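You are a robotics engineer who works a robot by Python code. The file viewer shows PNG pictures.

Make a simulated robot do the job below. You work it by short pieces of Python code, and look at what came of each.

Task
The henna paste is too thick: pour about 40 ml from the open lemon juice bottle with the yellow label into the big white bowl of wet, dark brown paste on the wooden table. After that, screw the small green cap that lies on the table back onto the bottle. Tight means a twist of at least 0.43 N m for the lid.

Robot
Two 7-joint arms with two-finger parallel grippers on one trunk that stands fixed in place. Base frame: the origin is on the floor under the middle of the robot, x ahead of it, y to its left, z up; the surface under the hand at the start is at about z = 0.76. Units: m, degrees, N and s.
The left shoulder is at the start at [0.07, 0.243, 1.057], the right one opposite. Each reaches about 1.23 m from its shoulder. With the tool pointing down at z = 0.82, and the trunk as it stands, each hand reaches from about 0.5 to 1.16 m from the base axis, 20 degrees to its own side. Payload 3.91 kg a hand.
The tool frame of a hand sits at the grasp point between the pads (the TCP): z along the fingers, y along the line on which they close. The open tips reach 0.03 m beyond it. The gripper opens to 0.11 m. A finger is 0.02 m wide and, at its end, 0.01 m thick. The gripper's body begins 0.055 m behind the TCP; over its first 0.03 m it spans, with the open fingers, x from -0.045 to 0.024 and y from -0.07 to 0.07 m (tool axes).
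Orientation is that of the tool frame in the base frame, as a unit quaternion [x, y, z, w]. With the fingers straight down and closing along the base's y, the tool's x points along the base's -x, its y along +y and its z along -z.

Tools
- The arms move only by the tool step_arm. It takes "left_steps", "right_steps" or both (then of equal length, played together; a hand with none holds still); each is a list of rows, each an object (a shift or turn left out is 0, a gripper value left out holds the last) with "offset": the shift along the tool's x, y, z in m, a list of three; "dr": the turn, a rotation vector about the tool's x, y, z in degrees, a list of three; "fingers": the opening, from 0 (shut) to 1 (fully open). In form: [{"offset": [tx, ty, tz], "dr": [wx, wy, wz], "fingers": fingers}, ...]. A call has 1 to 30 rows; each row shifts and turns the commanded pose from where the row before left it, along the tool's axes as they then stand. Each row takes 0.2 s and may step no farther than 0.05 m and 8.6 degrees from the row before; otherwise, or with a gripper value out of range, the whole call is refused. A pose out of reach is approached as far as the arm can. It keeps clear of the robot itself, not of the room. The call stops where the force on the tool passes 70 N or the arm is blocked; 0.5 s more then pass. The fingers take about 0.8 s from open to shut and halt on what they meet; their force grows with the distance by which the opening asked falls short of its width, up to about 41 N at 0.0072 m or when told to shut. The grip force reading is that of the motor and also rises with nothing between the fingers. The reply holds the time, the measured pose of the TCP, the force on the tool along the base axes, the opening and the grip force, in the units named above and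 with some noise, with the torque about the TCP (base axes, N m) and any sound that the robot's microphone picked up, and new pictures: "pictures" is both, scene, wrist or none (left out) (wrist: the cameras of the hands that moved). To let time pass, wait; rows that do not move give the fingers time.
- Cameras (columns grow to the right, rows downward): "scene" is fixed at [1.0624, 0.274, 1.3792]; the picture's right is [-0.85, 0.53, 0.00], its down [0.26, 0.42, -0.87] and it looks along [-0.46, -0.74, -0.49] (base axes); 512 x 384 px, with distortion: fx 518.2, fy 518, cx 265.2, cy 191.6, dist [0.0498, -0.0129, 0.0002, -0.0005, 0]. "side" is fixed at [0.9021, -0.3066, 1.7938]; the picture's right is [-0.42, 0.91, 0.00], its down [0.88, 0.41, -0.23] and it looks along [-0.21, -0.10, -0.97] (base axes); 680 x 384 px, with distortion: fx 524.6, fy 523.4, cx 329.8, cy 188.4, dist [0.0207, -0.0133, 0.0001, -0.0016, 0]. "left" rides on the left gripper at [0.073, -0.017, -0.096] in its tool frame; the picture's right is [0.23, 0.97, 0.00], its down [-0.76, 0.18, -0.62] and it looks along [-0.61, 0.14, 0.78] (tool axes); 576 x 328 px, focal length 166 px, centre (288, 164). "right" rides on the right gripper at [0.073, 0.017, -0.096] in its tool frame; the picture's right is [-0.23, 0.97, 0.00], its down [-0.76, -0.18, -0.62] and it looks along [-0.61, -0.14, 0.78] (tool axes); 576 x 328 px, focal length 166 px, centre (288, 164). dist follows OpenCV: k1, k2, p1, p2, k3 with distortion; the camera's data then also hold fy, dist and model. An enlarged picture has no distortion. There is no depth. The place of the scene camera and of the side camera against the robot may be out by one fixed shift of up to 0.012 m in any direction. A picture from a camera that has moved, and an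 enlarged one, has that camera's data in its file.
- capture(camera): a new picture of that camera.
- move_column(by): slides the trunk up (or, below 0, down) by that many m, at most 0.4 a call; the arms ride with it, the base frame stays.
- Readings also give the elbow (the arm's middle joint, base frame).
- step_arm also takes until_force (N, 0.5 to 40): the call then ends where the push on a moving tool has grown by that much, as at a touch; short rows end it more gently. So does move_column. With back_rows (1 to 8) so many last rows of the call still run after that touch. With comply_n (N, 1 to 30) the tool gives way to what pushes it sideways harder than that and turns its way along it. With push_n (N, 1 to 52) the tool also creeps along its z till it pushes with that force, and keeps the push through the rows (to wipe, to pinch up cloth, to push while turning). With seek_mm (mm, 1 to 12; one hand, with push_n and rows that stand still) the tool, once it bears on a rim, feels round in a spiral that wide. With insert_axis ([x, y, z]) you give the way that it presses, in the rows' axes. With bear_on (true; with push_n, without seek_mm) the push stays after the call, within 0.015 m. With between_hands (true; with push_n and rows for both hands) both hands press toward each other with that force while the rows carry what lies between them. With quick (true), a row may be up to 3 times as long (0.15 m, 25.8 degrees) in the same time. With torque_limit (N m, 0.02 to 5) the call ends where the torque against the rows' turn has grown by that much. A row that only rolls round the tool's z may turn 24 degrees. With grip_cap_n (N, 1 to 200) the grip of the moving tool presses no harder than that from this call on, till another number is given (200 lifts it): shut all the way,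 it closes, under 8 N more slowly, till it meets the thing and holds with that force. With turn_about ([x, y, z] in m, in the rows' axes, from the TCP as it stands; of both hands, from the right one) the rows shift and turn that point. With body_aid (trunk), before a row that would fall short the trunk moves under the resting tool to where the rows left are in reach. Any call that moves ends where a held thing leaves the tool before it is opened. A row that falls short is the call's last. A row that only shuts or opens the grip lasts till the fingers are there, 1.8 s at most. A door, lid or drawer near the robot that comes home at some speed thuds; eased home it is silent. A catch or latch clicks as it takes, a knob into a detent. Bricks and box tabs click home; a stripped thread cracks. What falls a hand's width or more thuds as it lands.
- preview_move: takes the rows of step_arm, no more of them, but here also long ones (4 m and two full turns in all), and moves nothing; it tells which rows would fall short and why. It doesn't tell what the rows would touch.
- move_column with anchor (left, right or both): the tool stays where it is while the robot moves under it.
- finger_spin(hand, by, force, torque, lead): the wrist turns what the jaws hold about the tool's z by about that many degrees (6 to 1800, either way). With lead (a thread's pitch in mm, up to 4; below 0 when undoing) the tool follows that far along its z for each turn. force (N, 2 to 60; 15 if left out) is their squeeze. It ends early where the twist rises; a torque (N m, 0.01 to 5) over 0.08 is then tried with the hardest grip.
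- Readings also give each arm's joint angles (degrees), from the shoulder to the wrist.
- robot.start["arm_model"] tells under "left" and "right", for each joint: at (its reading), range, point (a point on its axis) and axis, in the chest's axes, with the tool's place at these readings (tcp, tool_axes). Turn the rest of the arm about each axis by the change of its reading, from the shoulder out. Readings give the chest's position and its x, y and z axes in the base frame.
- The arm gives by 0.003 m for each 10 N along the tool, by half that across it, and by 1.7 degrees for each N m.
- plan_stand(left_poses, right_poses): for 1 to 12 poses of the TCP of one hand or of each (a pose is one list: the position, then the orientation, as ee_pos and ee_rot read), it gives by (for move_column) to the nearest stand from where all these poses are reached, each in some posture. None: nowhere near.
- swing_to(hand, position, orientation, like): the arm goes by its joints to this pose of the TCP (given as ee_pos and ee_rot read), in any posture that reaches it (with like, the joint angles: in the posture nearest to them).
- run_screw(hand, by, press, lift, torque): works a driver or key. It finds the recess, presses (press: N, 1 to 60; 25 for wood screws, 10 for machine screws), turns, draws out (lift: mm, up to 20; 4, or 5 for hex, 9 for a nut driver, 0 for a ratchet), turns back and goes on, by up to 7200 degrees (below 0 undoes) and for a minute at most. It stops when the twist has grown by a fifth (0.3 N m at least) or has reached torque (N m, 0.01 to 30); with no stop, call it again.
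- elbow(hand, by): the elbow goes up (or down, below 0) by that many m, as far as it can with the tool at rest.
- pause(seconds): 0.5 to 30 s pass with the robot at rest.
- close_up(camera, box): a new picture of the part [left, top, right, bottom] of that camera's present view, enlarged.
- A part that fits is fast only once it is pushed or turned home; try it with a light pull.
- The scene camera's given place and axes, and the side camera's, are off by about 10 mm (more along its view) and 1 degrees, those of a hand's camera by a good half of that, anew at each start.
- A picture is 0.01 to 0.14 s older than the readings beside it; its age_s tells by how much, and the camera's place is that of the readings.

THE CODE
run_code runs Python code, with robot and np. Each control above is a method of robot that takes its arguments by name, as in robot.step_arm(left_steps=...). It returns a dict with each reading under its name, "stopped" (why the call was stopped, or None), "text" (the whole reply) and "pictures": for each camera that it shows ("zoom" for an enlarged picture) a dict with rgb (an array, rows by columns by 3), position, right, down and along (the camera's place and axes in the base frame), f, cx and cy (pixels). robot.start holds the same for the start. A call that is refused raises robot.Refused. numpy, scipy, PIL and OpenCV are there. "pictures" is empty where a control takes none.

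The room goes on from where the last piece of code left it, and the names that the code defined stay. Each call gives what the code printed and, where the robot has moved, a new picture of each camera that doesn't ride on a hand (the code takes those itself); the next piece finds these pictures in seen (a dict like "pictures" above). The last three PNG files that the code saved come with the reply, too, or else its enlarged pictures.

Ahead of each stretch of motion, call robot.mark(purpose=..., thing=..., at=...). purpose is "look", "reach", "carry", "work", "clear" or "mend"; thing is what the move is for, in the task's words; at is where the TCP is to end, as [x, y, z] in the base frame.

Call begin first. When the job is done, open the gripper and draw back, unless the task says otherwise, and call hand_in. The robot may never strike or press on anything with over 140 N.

Request:
begin()

```text
The code runs in /workdir/runs/start0.
time_s: 0.0
left_ee_pos: [0.7206, 0.0113, 1.1132]
left_ee_rot: [0.0, 1.0, 0.001, 0.0]
left_wrist_force: [0.4, 0.4, 0.3]
left_moment: [-0.02, 0.02, 0.02]
left_opening: 0.1099
left_grasp_force: 0.1
left_joint angles: [92.2, 25.5, -64.8, 100.3, -83.3, 115.1, -103.3]
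left_elbow: [0.5709, 0.4468, 1.0895]
right_ee_pos: [0.6163, -0.6392, 1.099]
right_ee_rot: [0.0, 1.0, 0.0, -0.001]
right_wrist_force: [0.4, 0.0, 0.1]
right_moment: [-0.02, -0.01, 0.0]
right_opening: 0.11
right_grasp_force: 0.0
right_joint angles: [-3.5, 111.2, 12.2, 103.0, 112.2, -92.6, 16.5]
right_elbow: [0.1185, -0.7452, 1.2571]
trunk travel left (down, up): [-0.502, 0.438]
chest position: [0.0086, -0.0037, 1.0569]
chest axes: [[1.0, 0.0002, -0.0083], [-0.0002, 1.0, 0.0036], [0.0083, -0.0036, 1.0]]
at 0 s; pictures: scene, side
```

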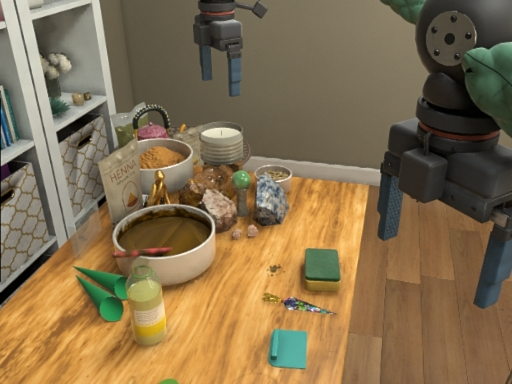

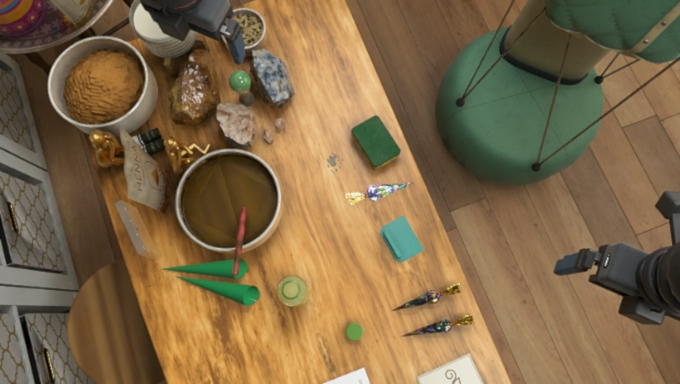

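```python
import numpy as np, cv2
from PIL import Image
print(robot.start.keys())
print(robot.start['arm_model'])
for k,v in robot.start['pictures'].items():
    print(k,{a:b for a,b in v.items() if a!='rgb'})
def save(p,name,s=1):
    im=Image.fromarray(np.asarray(p['rgb']).astype(np.uint8))
    if s!=1: im=im.resize((int(im.width*s),int(im.height*s)),Image.LANCZOS)
    im.save(name)
z1=robot.close_up(camera='scene',box=[90,250,210,360])['pictures']['zoom']
z2=robot.close_up(camera='side',box=[255,255,385,355])['pictures']['zoom']
for z in (z1,z2): print({a:b for a,b in z.items() if a!='rgb'}, z['rgb'].shape)
save(z1,'z1.png');save(z2,'z2.png')
```

```text
dict_keys(['stopped', 'text', 'time_s', 'left_ee_pos', 'left_ee_rot', 'left_wrist_force', 'left_moment', 'left_opening', 'left_grasp_force', 'left_joint angles', 'left_elbow', 'right_ee_pos', 'right_ee_rot', 'right_wrist_force', 'right_moment', 'right_opening', 'right_grasp_force', 'right_joint angles', 'right_elbow', 'trunk travel left (down, up)', 'chest position', 'chest axes', 'pictures', 'arm_model'])
{'left': {'at': [92.2, 25.47, -64.76, 100.28, -83.26, 115.1, -103.3], 'range': [[-66.0, 170.0], [-23.0, 147.0], [-147.0, 147.0], [2.0, 144.0], [-164.0, 164.0], [-115.0, 115.0], [-172.0, 172.0]], 'point': [[0.0613, 0.1597, 0.0007], [0.0613, 0.2463, 0.0004], [0.2076, 0.3161, 0.0069], [0.5627, 0.4487, 0.0389], [0.6303, 0.3186, 0.1124], [0.6988, 0.0204, 0.2593], [0.6997, 0.02, 0.2043]], 'axis': [[0.0, -1.0, 0.0036], [-0.0466, 0.0036, 0.9989], [-0.9018, -0.4302, -0.0405], [0.2253, -0.3882, -0.8936], [-0.2019, 0.8787, -0.4327], [0.973, 0.2304, 0.0139], [-0.0157, 0.0059, 0.9999]], 'slides': [False, False, False, False, False, False, False], 'tcp': [0.7018, 0.0192, 0.0693], 'tool_axes': [[-0.9999, -0.0004, -0.0157], [-0.0003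, 1.0, -0.0059], [0.0157, -0.0059, -0.9999]]}, 'right': {'at': [-3.5, 111.16, 12.19, 103.0, 112.18, -92.61, 16.52], 'range': [[-66.0, 170.0], [-23.0, 147.0], [-147.0, 147.0], [2.0, 144.0], [-164.0, 164.0], [-115.0, 115.0], [-172.0, 172.0]], 'point': [[0.0613, -0.1521, 0.0018], [0.0613, -0.2387, 0.0021], [0.0644, -0.3898, 0.0611], [0.1082, -0.7395, 0.2043], [0.27, -0.7271, 0.2281], [0.5948, -0.6306, 0.2481], [0.5957, -0.631, 0.1931]], 'axis': [[0.0, -1.0, 0.0036], [-0.9986, 0.0002, 0.0529], [0.0191, -0.9312, 0.3639], [-0.1626, 0.3562, 0.9201], [0.9569, 0.2843, 0.059], [0.2841, -0.9587, 0.0111], [0.0161, -0.0068, -0.9998]], 'slides': [False, False, False, False, False, False, False], 'tcp': [0.5979, -0.6319, 0.0581], 'tool_axes': [[-0.9999, 0.0, -0.0161], [0.0001, 1.0, -0.0068], [0.0161, -0.0068, -0.9998]]}}
scene {'position': array([1.0624, 0.274 , 1.3792]), 'right': array([-0.8463,  0.5326,  0.    ]), 'down': array([ 0.2631,  0.418 , -0.8695]), 'along': array([-0.4631, -0.7359, -0.4939]), 'f': 518.2, 'cx': 265.2, 'cy': 191.6, 'fy': 518.0, 'dist': array([ 0.0498, -0.0129,  0.0002, -0.0005,  0.    ]), 'model': 'radial', 'age_s': 0.044}
right {'position': array([ 0.5453, -0.6223,  1.1948]), 'right': array([ 2.252e-01,  9.743e-01, -5.000e-04]), 'down': array([ 0.7623, -0.1759,  0.6229]), 'along': array([ 0.6068, -0.1407, -0.7823]), 'f': 165.7, 'cx': 288.0, 'cy': 164.0, 'age_s': 0.024}
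left {'position': array([ 0.6476, -0.0048,  1.207 ]), 'right': array([-0.2266,  0.974 ,  0.0016]), 'down': array([0.7623, 0.1762, 0.6227]), 'along': array([ 0.6063,  0.1423, -0.7824]), 'f': 165.7, 'cx': 288.0, 'cy': 164.0, 'age_s': 0.03}
side {'position': array([ 0.9021, -0.3066,  1.7938]), 'right': array([-0.424 ,  0.9057,  0.    ]), 'down': array([ 0.8816,  0.4127, -0.2293]), 'along': array([-0.2076, -0.0972, -0.9734]), 'f': 524.6, 'cx': 329.8, 'cy': 188.4, 'fy': 523.4, 'dist': array([ 0.0207, -0.0133,  0.0001, -0.0016,  0.    ]), 'model': 'radial', 'age_s': 0.028}
{'position': array([1.0624, 0.274 , 1.3792]), 'right': array([-0.8463,  0.5326,  0.    ]), 'down': array([ 0.2631,  0.418 , -0.8695]), 'along': array([-0.4631, -0.7359, -0.4939]), 'f': 1818.3, 'cx': 657.4, 'cy': -203.7, 'age_s': 0.044} (384, 512, 3)
{'position': array([ 0.9021, -0.3066,  1.7938]), 'right': array([-0.424 ,  0.9057,  0.    ]), 'down': array([ 0.8816,  0.4127, -0.2293]), 'along': array([-0.2076, -0.0972, -0.9734]), 'f': 2020.2, 'cx': 377.5, 'cy': -256.9, 'age_s': 0.028} (385, 680, 3)
at 0 s; pictures: z1.png, z2.png
```

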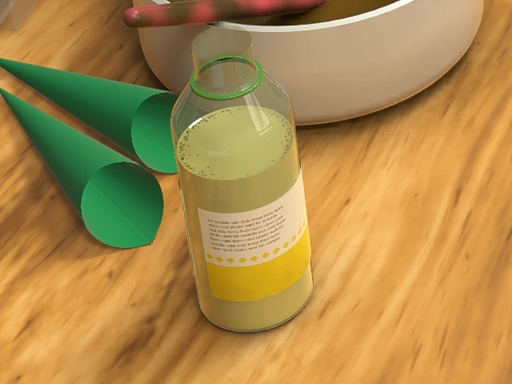

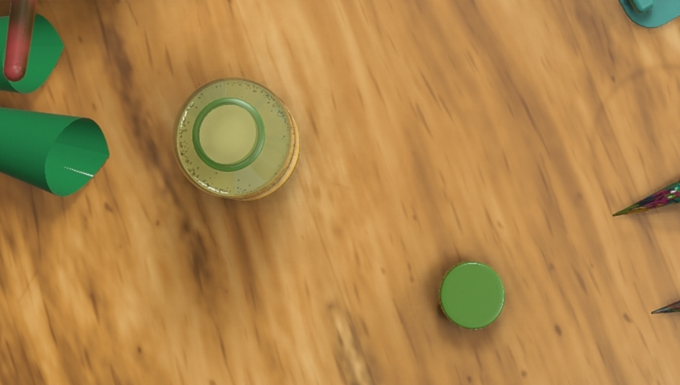

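```python
L0=robot.capture(camera='left')['pictures']['left']
R0=robot.capture(camera='right')['pictures']['right']
save(L0,'l0.png',2);save(R0,'r0.png',2)
z3=robot.close_up(camera='scene',box=[100,180,240,300])['pictures']['zoom']
save(z3,'z3.png',2)
print({a:b for a,b in z3.items() if a!='rgb'})
```

```text
{'position': array([1.0624, 0.274 , 1.3792]), 'right': array([-0.8463,  0.5326,  0.    ]), 'down': array([ 0.2631,  0.418 , -0.8695]), 'along': array([-0.4631, -0.7359, -0.4939]), 'f': 1660.8, 'cx': 559.3, 'cy': 37.1, 'age_s': 0.044}
at 0 s; pictures: l0.png, r0.png, z3.png
```

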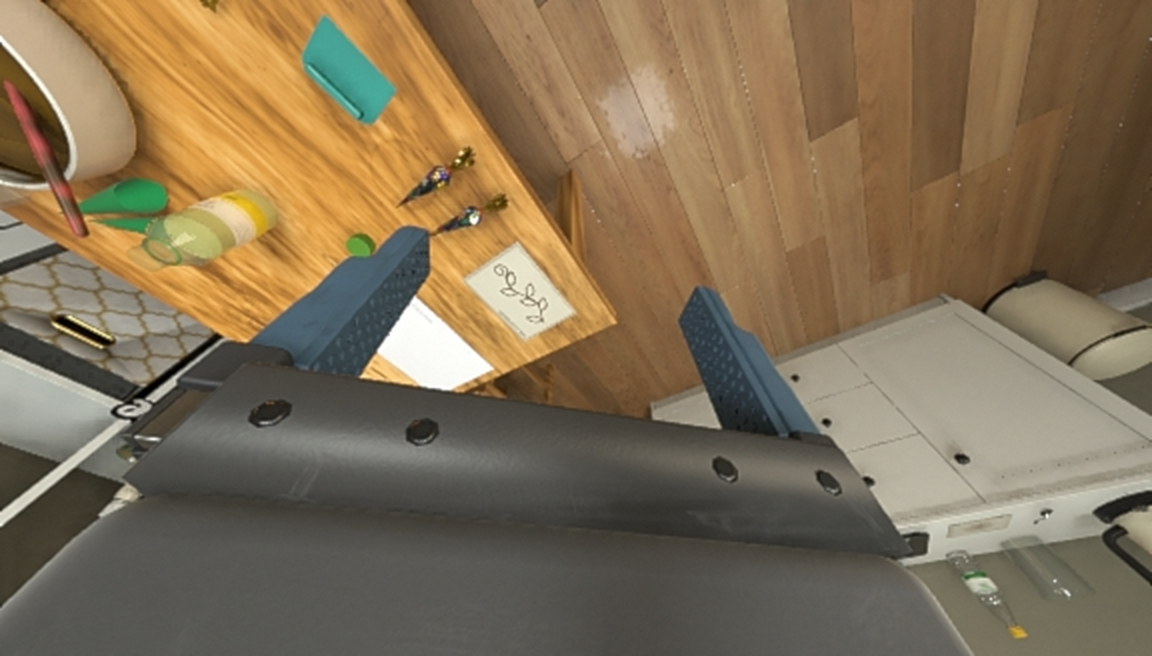

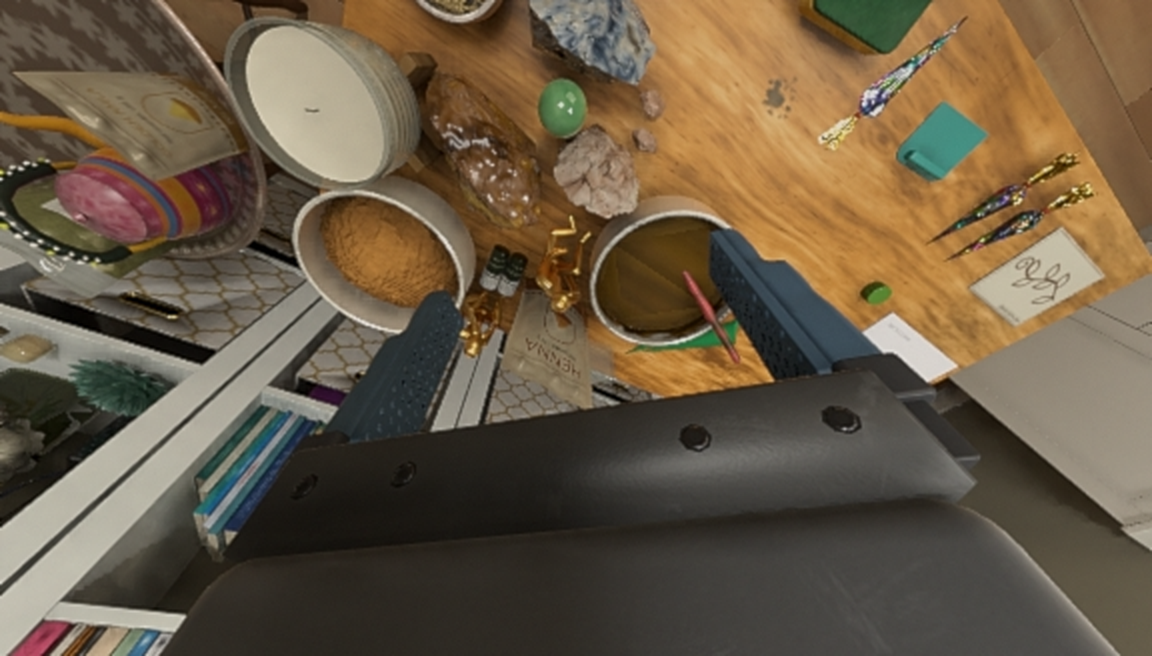

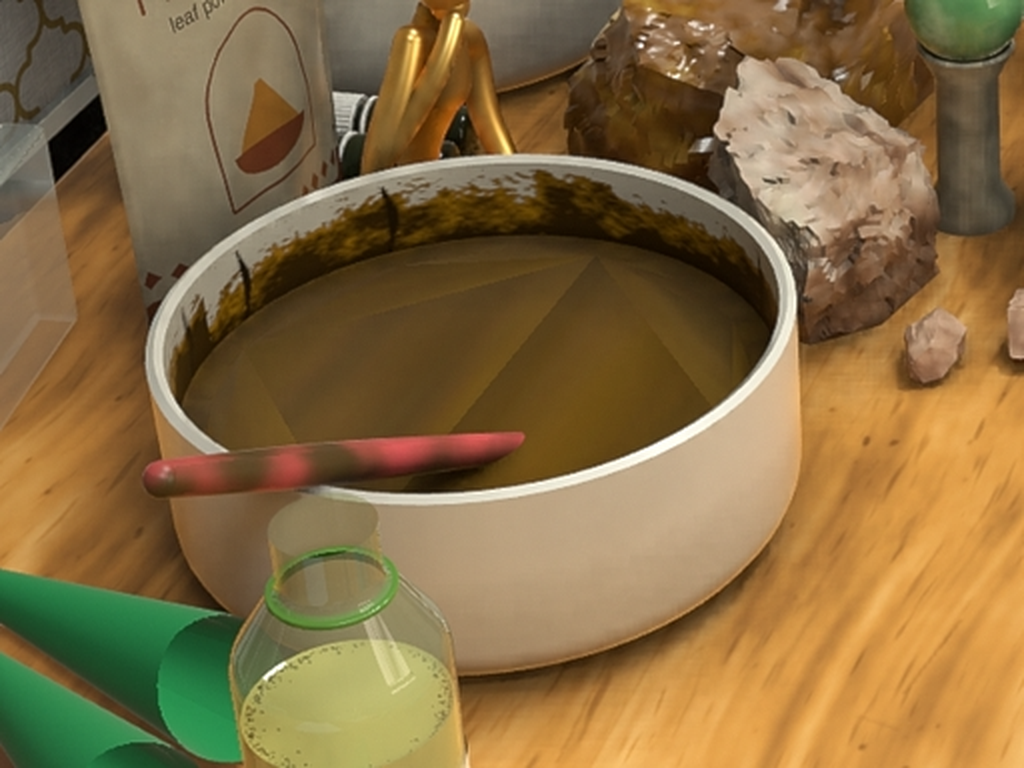

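```python
def ray(p,u,v):
    if 'dist' in p:
        K=np.array([[p['f'],0,p['cx']],[0,p.get('fy',p['f']),p['cy']],[0,0,1]])
        x,y=cv2.undistortPoints(np.array([[[u,v]]],float),K,np.array(p['dist']))[0,0]
    else:
        x=(u-p['cx'])/p['f'];y=(v-p['cy'])/p['f']
    d=np.array(p['along'])+x*np.array(p['right'])+y*np.array(p['down'])
    return np.array(p['position']),d/np.linalg.norm(d)
def onz(p,u,v,z):
    o,d=ray(p,u,v); return o+d*(z-o[2])/d[2]
def tri(*obs):
    A=np.zeros((3,3));b=np.zeros(3);rs=[]
    for p,u,v in obs:
        o,d=ray(p,u,v);M=np.eye(3)-np.outer(d,d);A+=M;b+=M@o;rs.append((o,M))
    X=np.linalg.solve(A,b)
    return X.round(4),[round(float(np.linalg.norm(M@(X-o))),4) for o,M in rs]
def proj(p,X):
    X=np.atleast_2d(X)-np.array(p['position'])
    x=X@np.array(p['right']);y=X@np.array(p['down']);z=X@np.array(p['along'])
    x=x/z;y=y/z
    if 'dist' in p:
        k1,k2,p1,p2,k3=p['dist'];r2=x*x+y*y;c=1+k1*r2+k2*r2*r2+k3*r2**3
        x,y=x*c+2*p1*x*y+p2*(r2+2*x*x),y*c+p1*(r2+2*y*y)+2*p2*x*y
    return np.c_[p['cx']+p['f']*x,p['cy']+p.get('fy',p['f'])*y]
def cu(cam,box,name=None,s=2):
    z=robot.close_up(camera=cam,box=[float(b) for b in box])['pictures']['zoom']
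    if name: save(z,name,s)
    return z
zb_s=cu('scene',[85,258,205,350],'a.png')
zb_l=cu('left',[55,85,151,145],'b.png')
zb_t=cu('side',[160,135,380,340],'c.png')
for z in (zb_s,zb_l,zb_t): print(z['rgb'].shape,z['f'],z['cx'],z['cy'])
```

```text
(384, 512, 3) 2171.9 756.2 -276.5
(328, 576, 3) 906.1 1299.3 431.9
(385, 680, 3) 984.1 451.4 100.3
at 0 s; pictures: a.png, b.png, c.png
```

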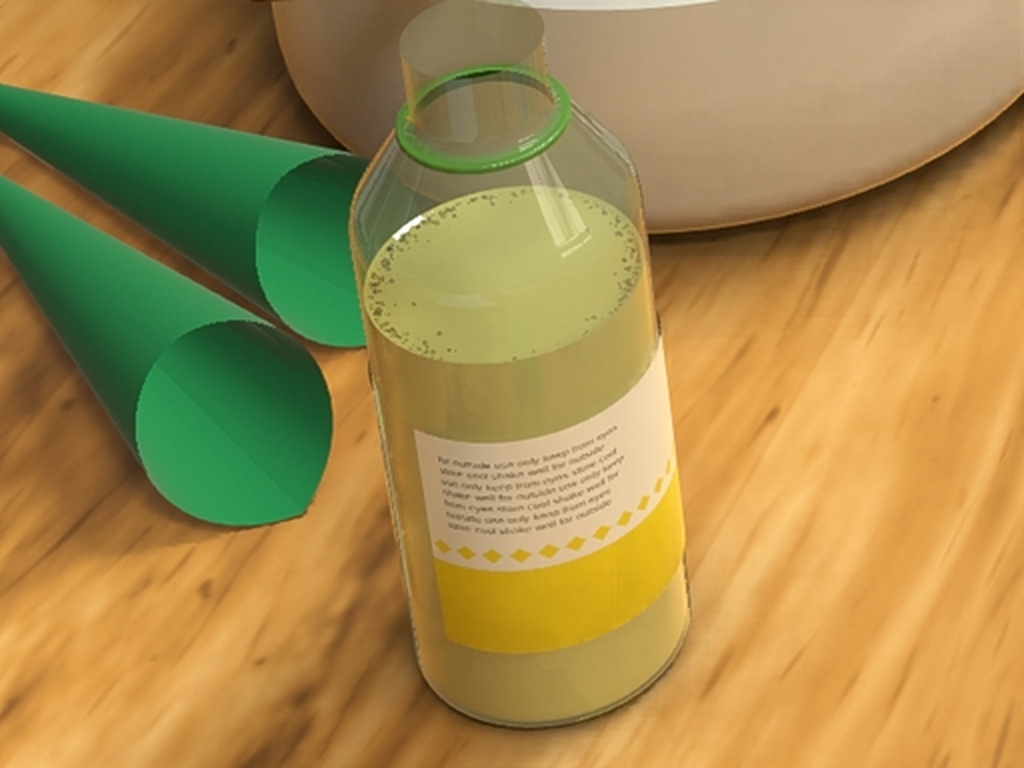

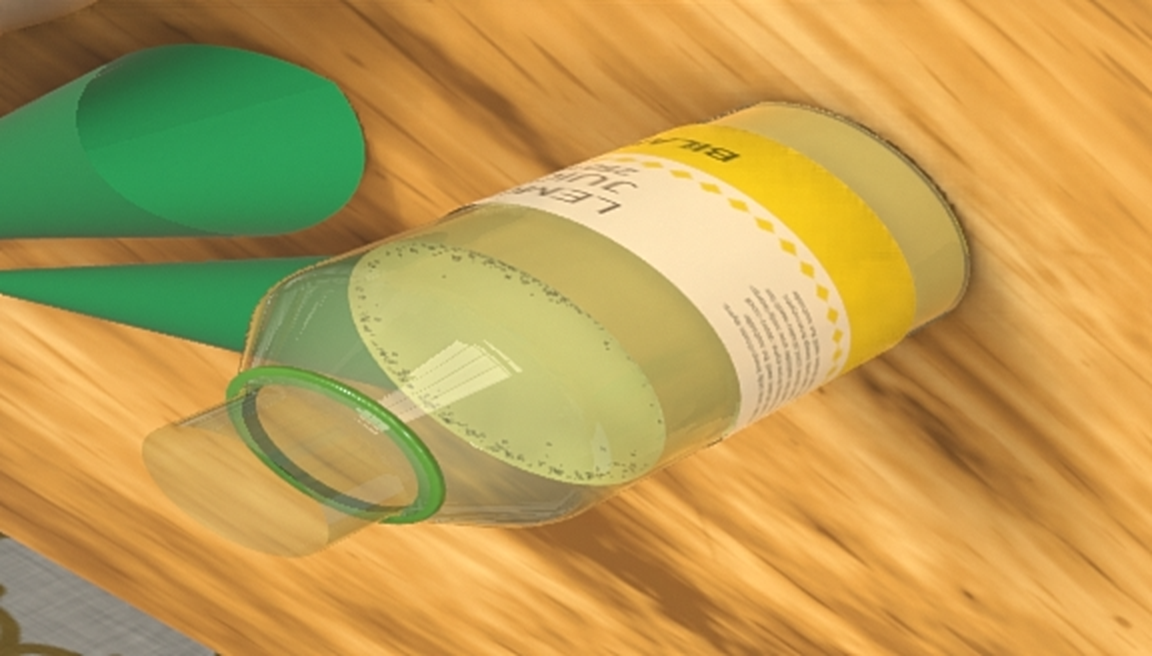

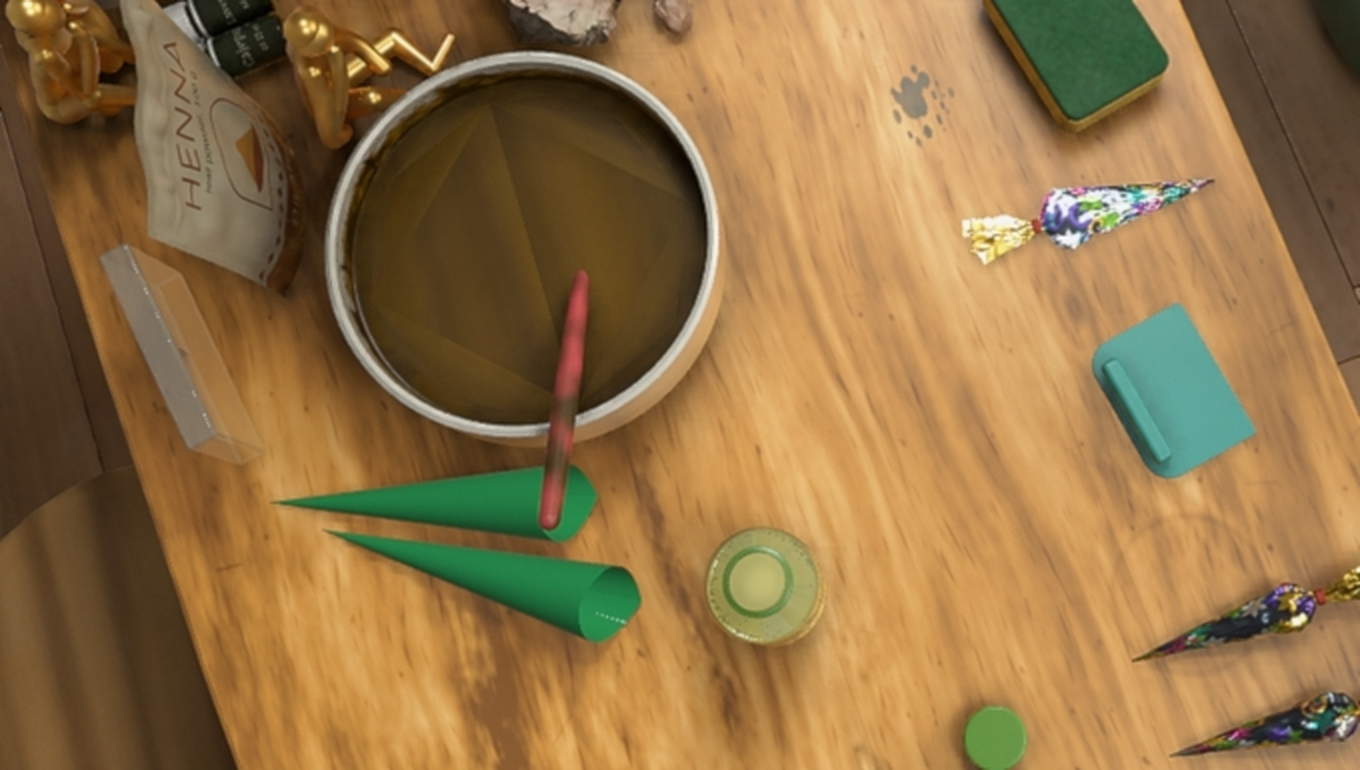

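```python
print('ring',tri((zb_s,242,59.5),(zb_l,167.5,222),(z2,229,134)))
print('ring s+t',tri((zb_s,242,59.5),(z2,229,134)))
print('ring l+t',tri((zb_l,167.5,222),(z2,229,134)))
print('ring l+s',tri((zb_l,167.5,222),(zb_s,242,59.5)))
print('liq',tri((zb_s,252,137.5),(zb_l,253,181)))
print('mouth',tri((zb_s,236,20),(zb_l,119,246)))
print('cap',onz(z2,472,295,0.775))
print('bowl',onz(zb_t,261,122,0.84))
zc_t=cu('side',[330,205,490,350],'a.png')
zc_l=cu('left',[140,0,290,135],'b.png')
zc_r=cu('right',[400,35,576,165],'c.png')
```

```text
ring (array([ 0.8904, -0.3795,  0.8805]), [0.0149, 0.0112, 0.0069])
ring s+t (array([ 0.8887, -0.3808,  0.8651]), [0.0084, 0.0084])
ring l+t (array([ 0.8939, -0.3832,  0.8899]), [0.0037, 0.0037])
ring l+s (array([ 0.8856, -0.3702,  0.8869]), [0.0121, 0.0121])
liq (array([ 0.8861, -0.3723,  0.8489]), [0.0126, 0.0126])
mouth (array([ 0.8856, -0.3693,  0.9057]), [0.0121, 0.0121])
cap [ 0.9152881  -0.24965157  0.775     ]
bowl [ 0.79864804 -0.56329547  0.84      ]
at 0 s; pictures: a.png, b.png, c.png
```

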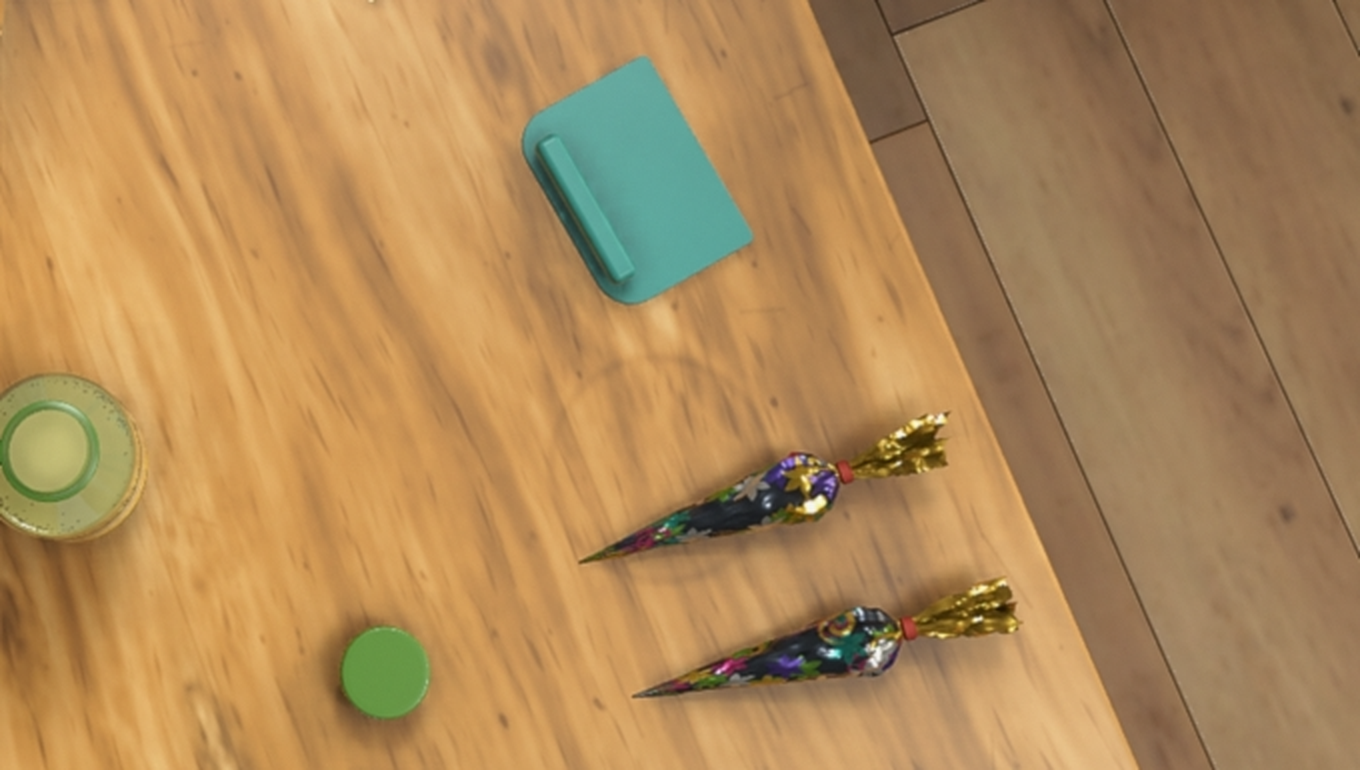

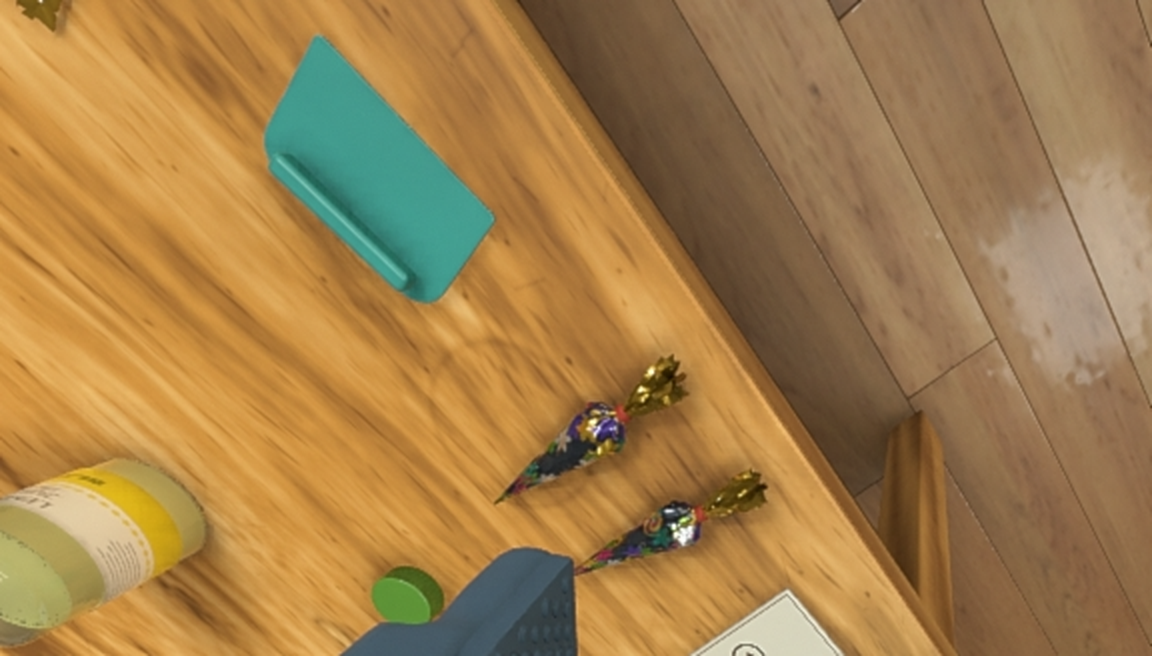

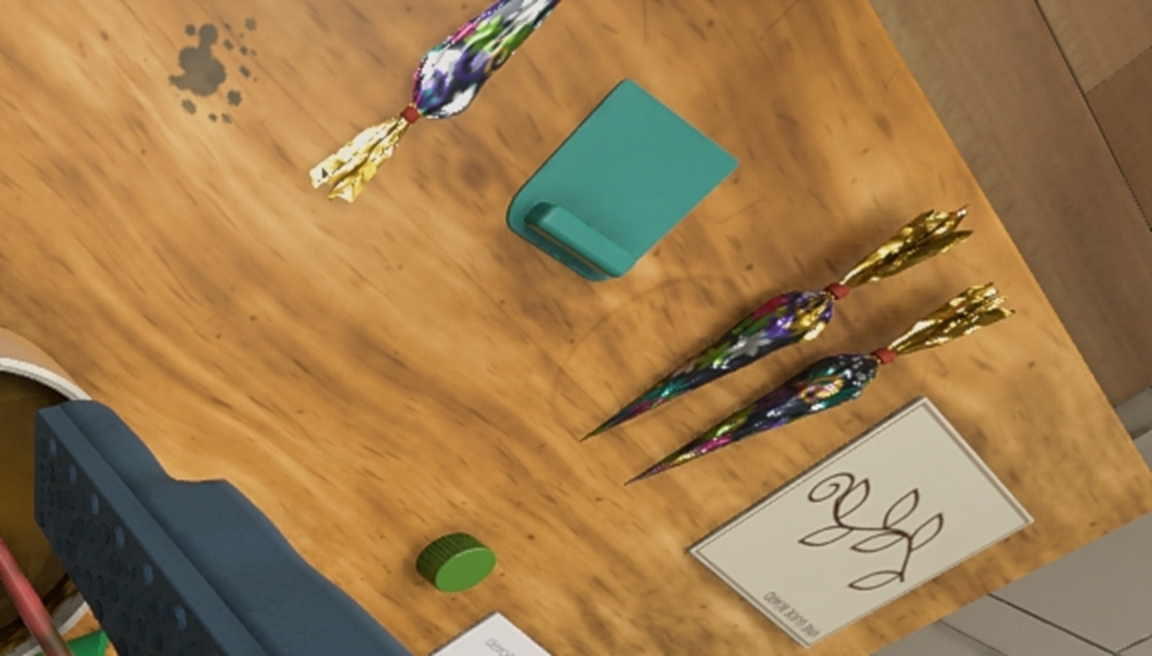

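```python
zd_s=cu('scene',[150,235,350,384],'a.png')
zg_s=cu('scene',[360,150,512,320],'b.png')
zh_s=cu('scene',[175,25,275,105],'c.png')
```

```text
at 0 s; pictures: a.png, b.png, c.png
```

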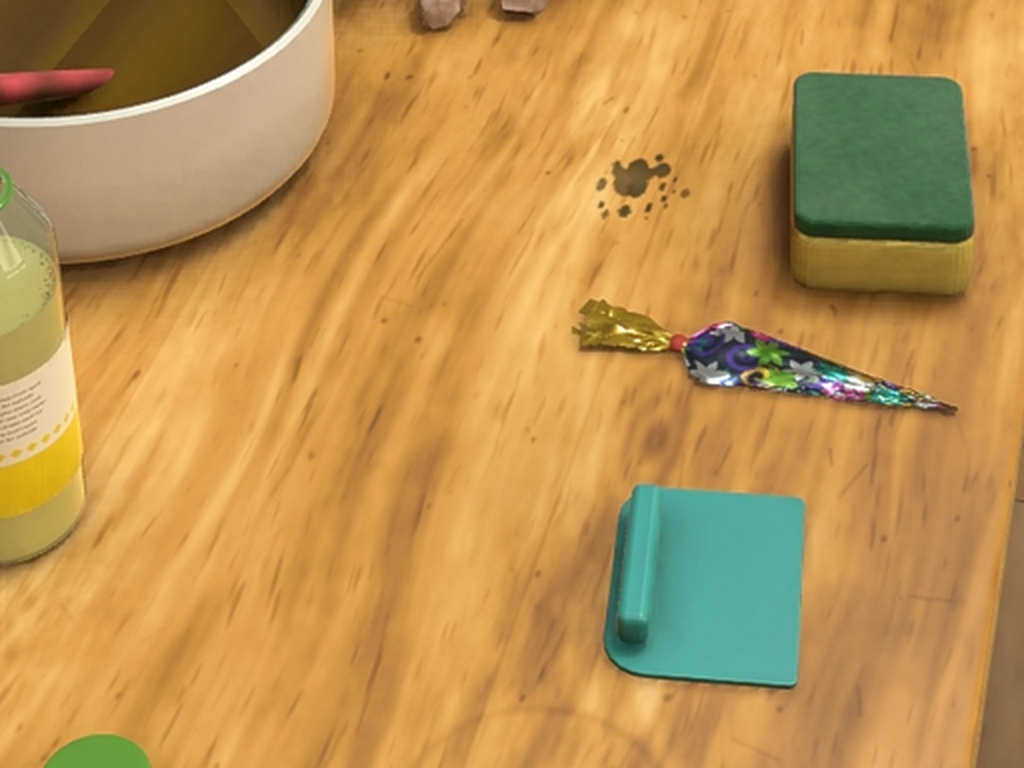

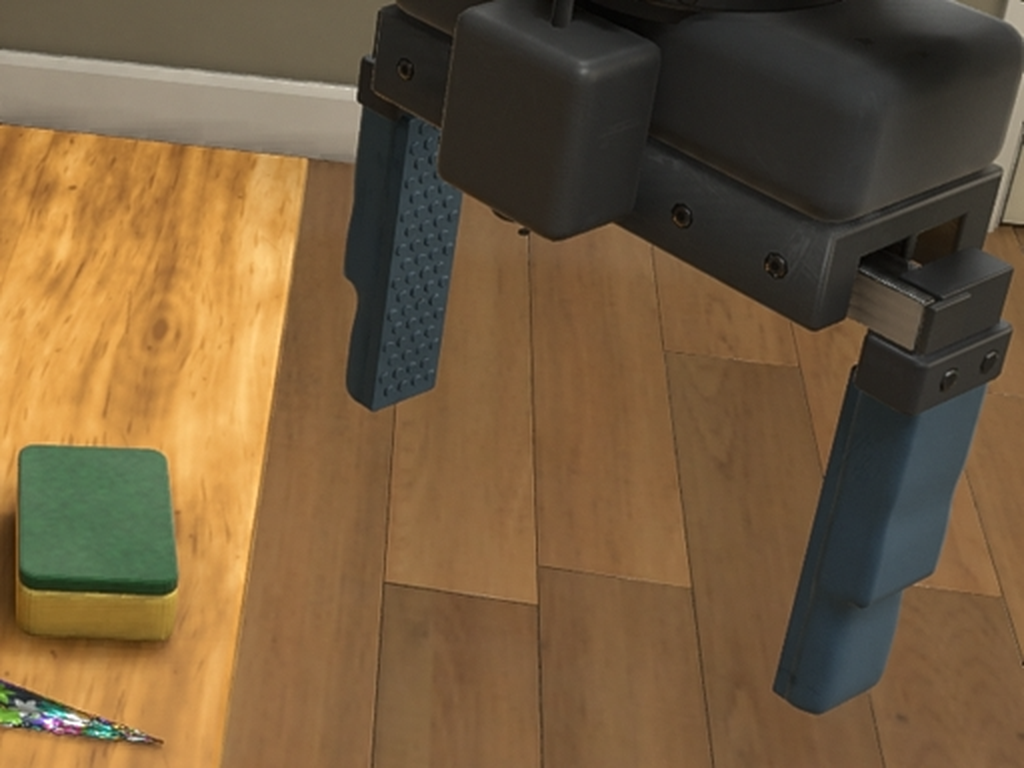

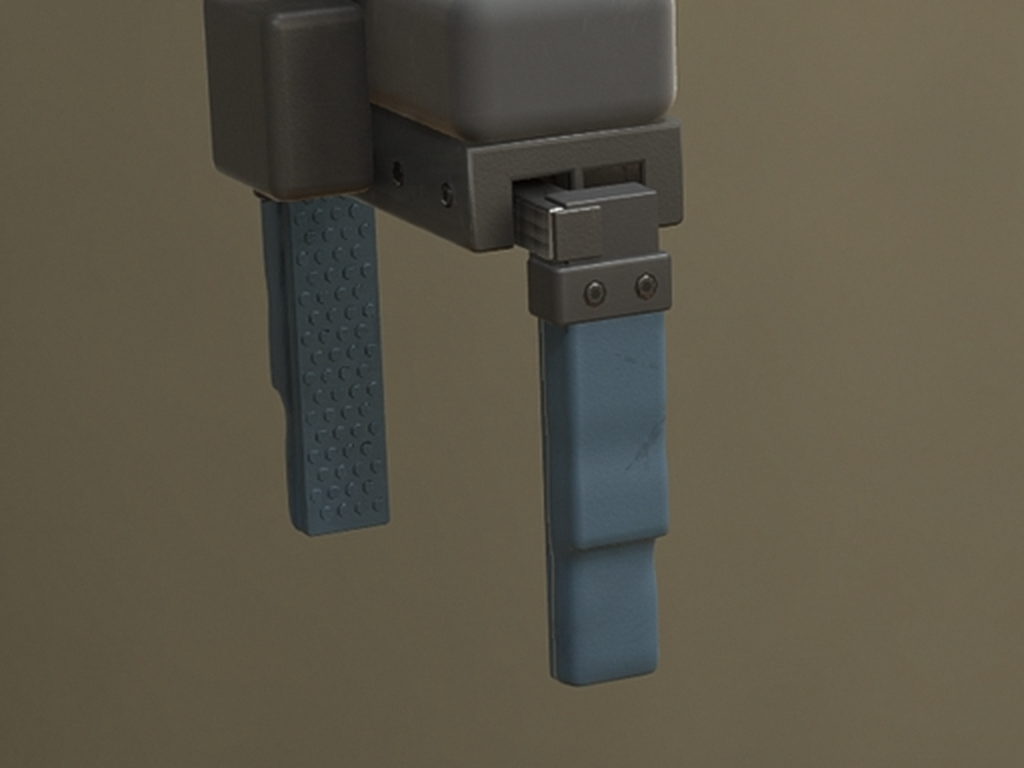

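```python
zg_t=cu('side',[540,225,660,300],'a.png')
zh_t=cu('side',[180,0,300,75],'b.png')
ze_r=cu('right',[270,50,420,190],'c.png')
```

```text
at 0 s; pictures: a.png, b.png, c.png
```

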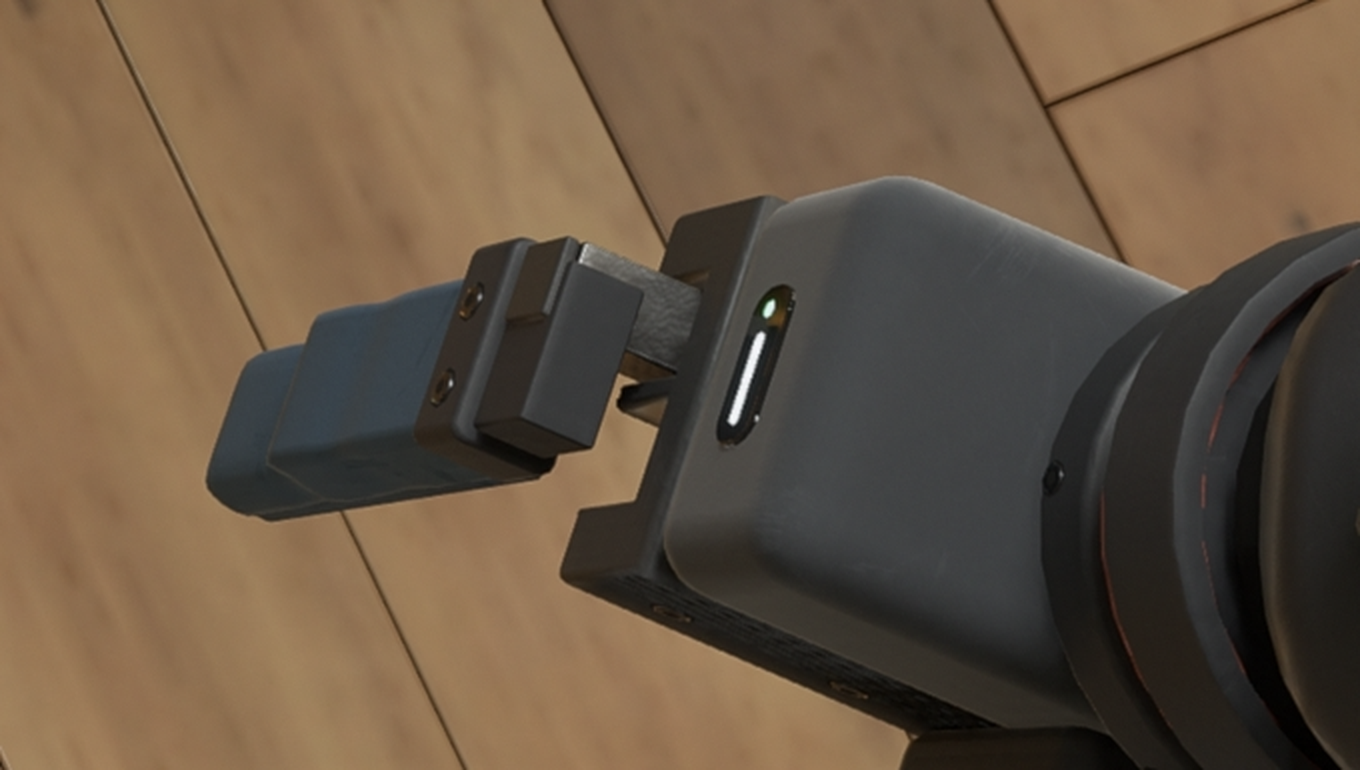

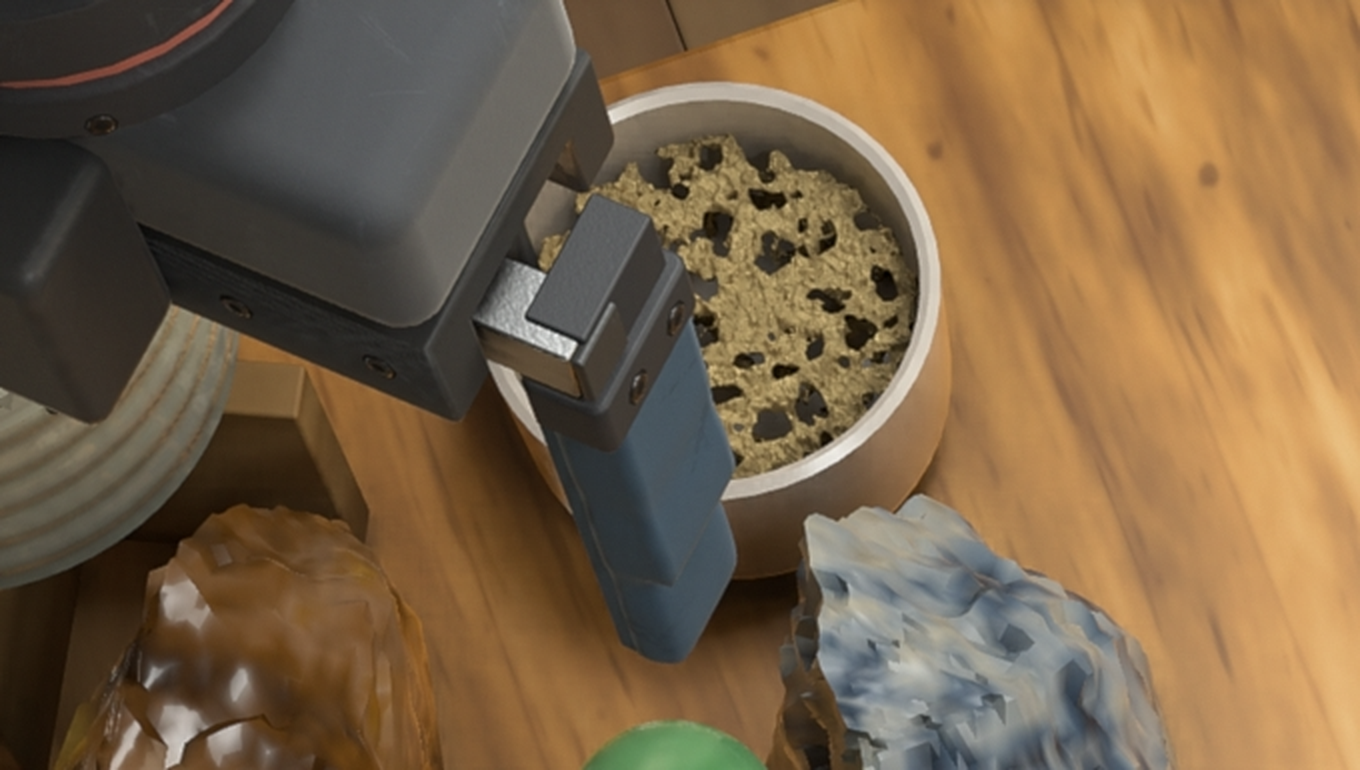

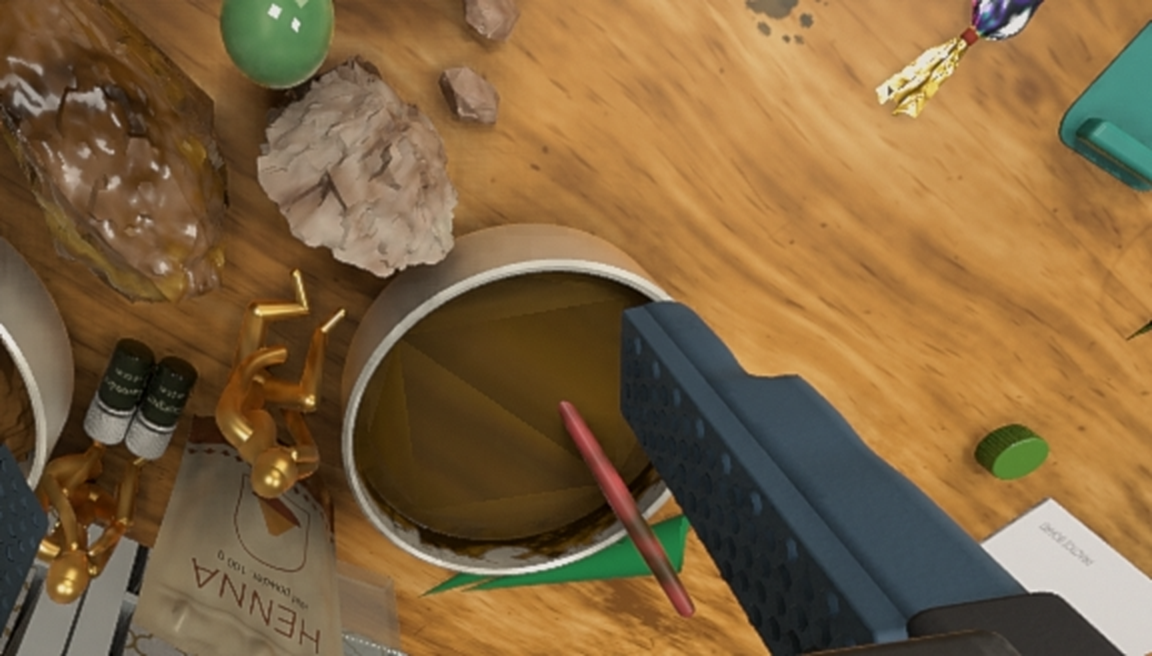

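```python
zf_l=cu('left',[110,90,450,280],'a.png',3)
zf_r=cu('right',[125,90,465,280],'b.png',3)
zi_l=cu('left',[0,0,170,140],'c.png',2)
```

```text
at 0 s; pictures: a.png, b.png, c.png
```

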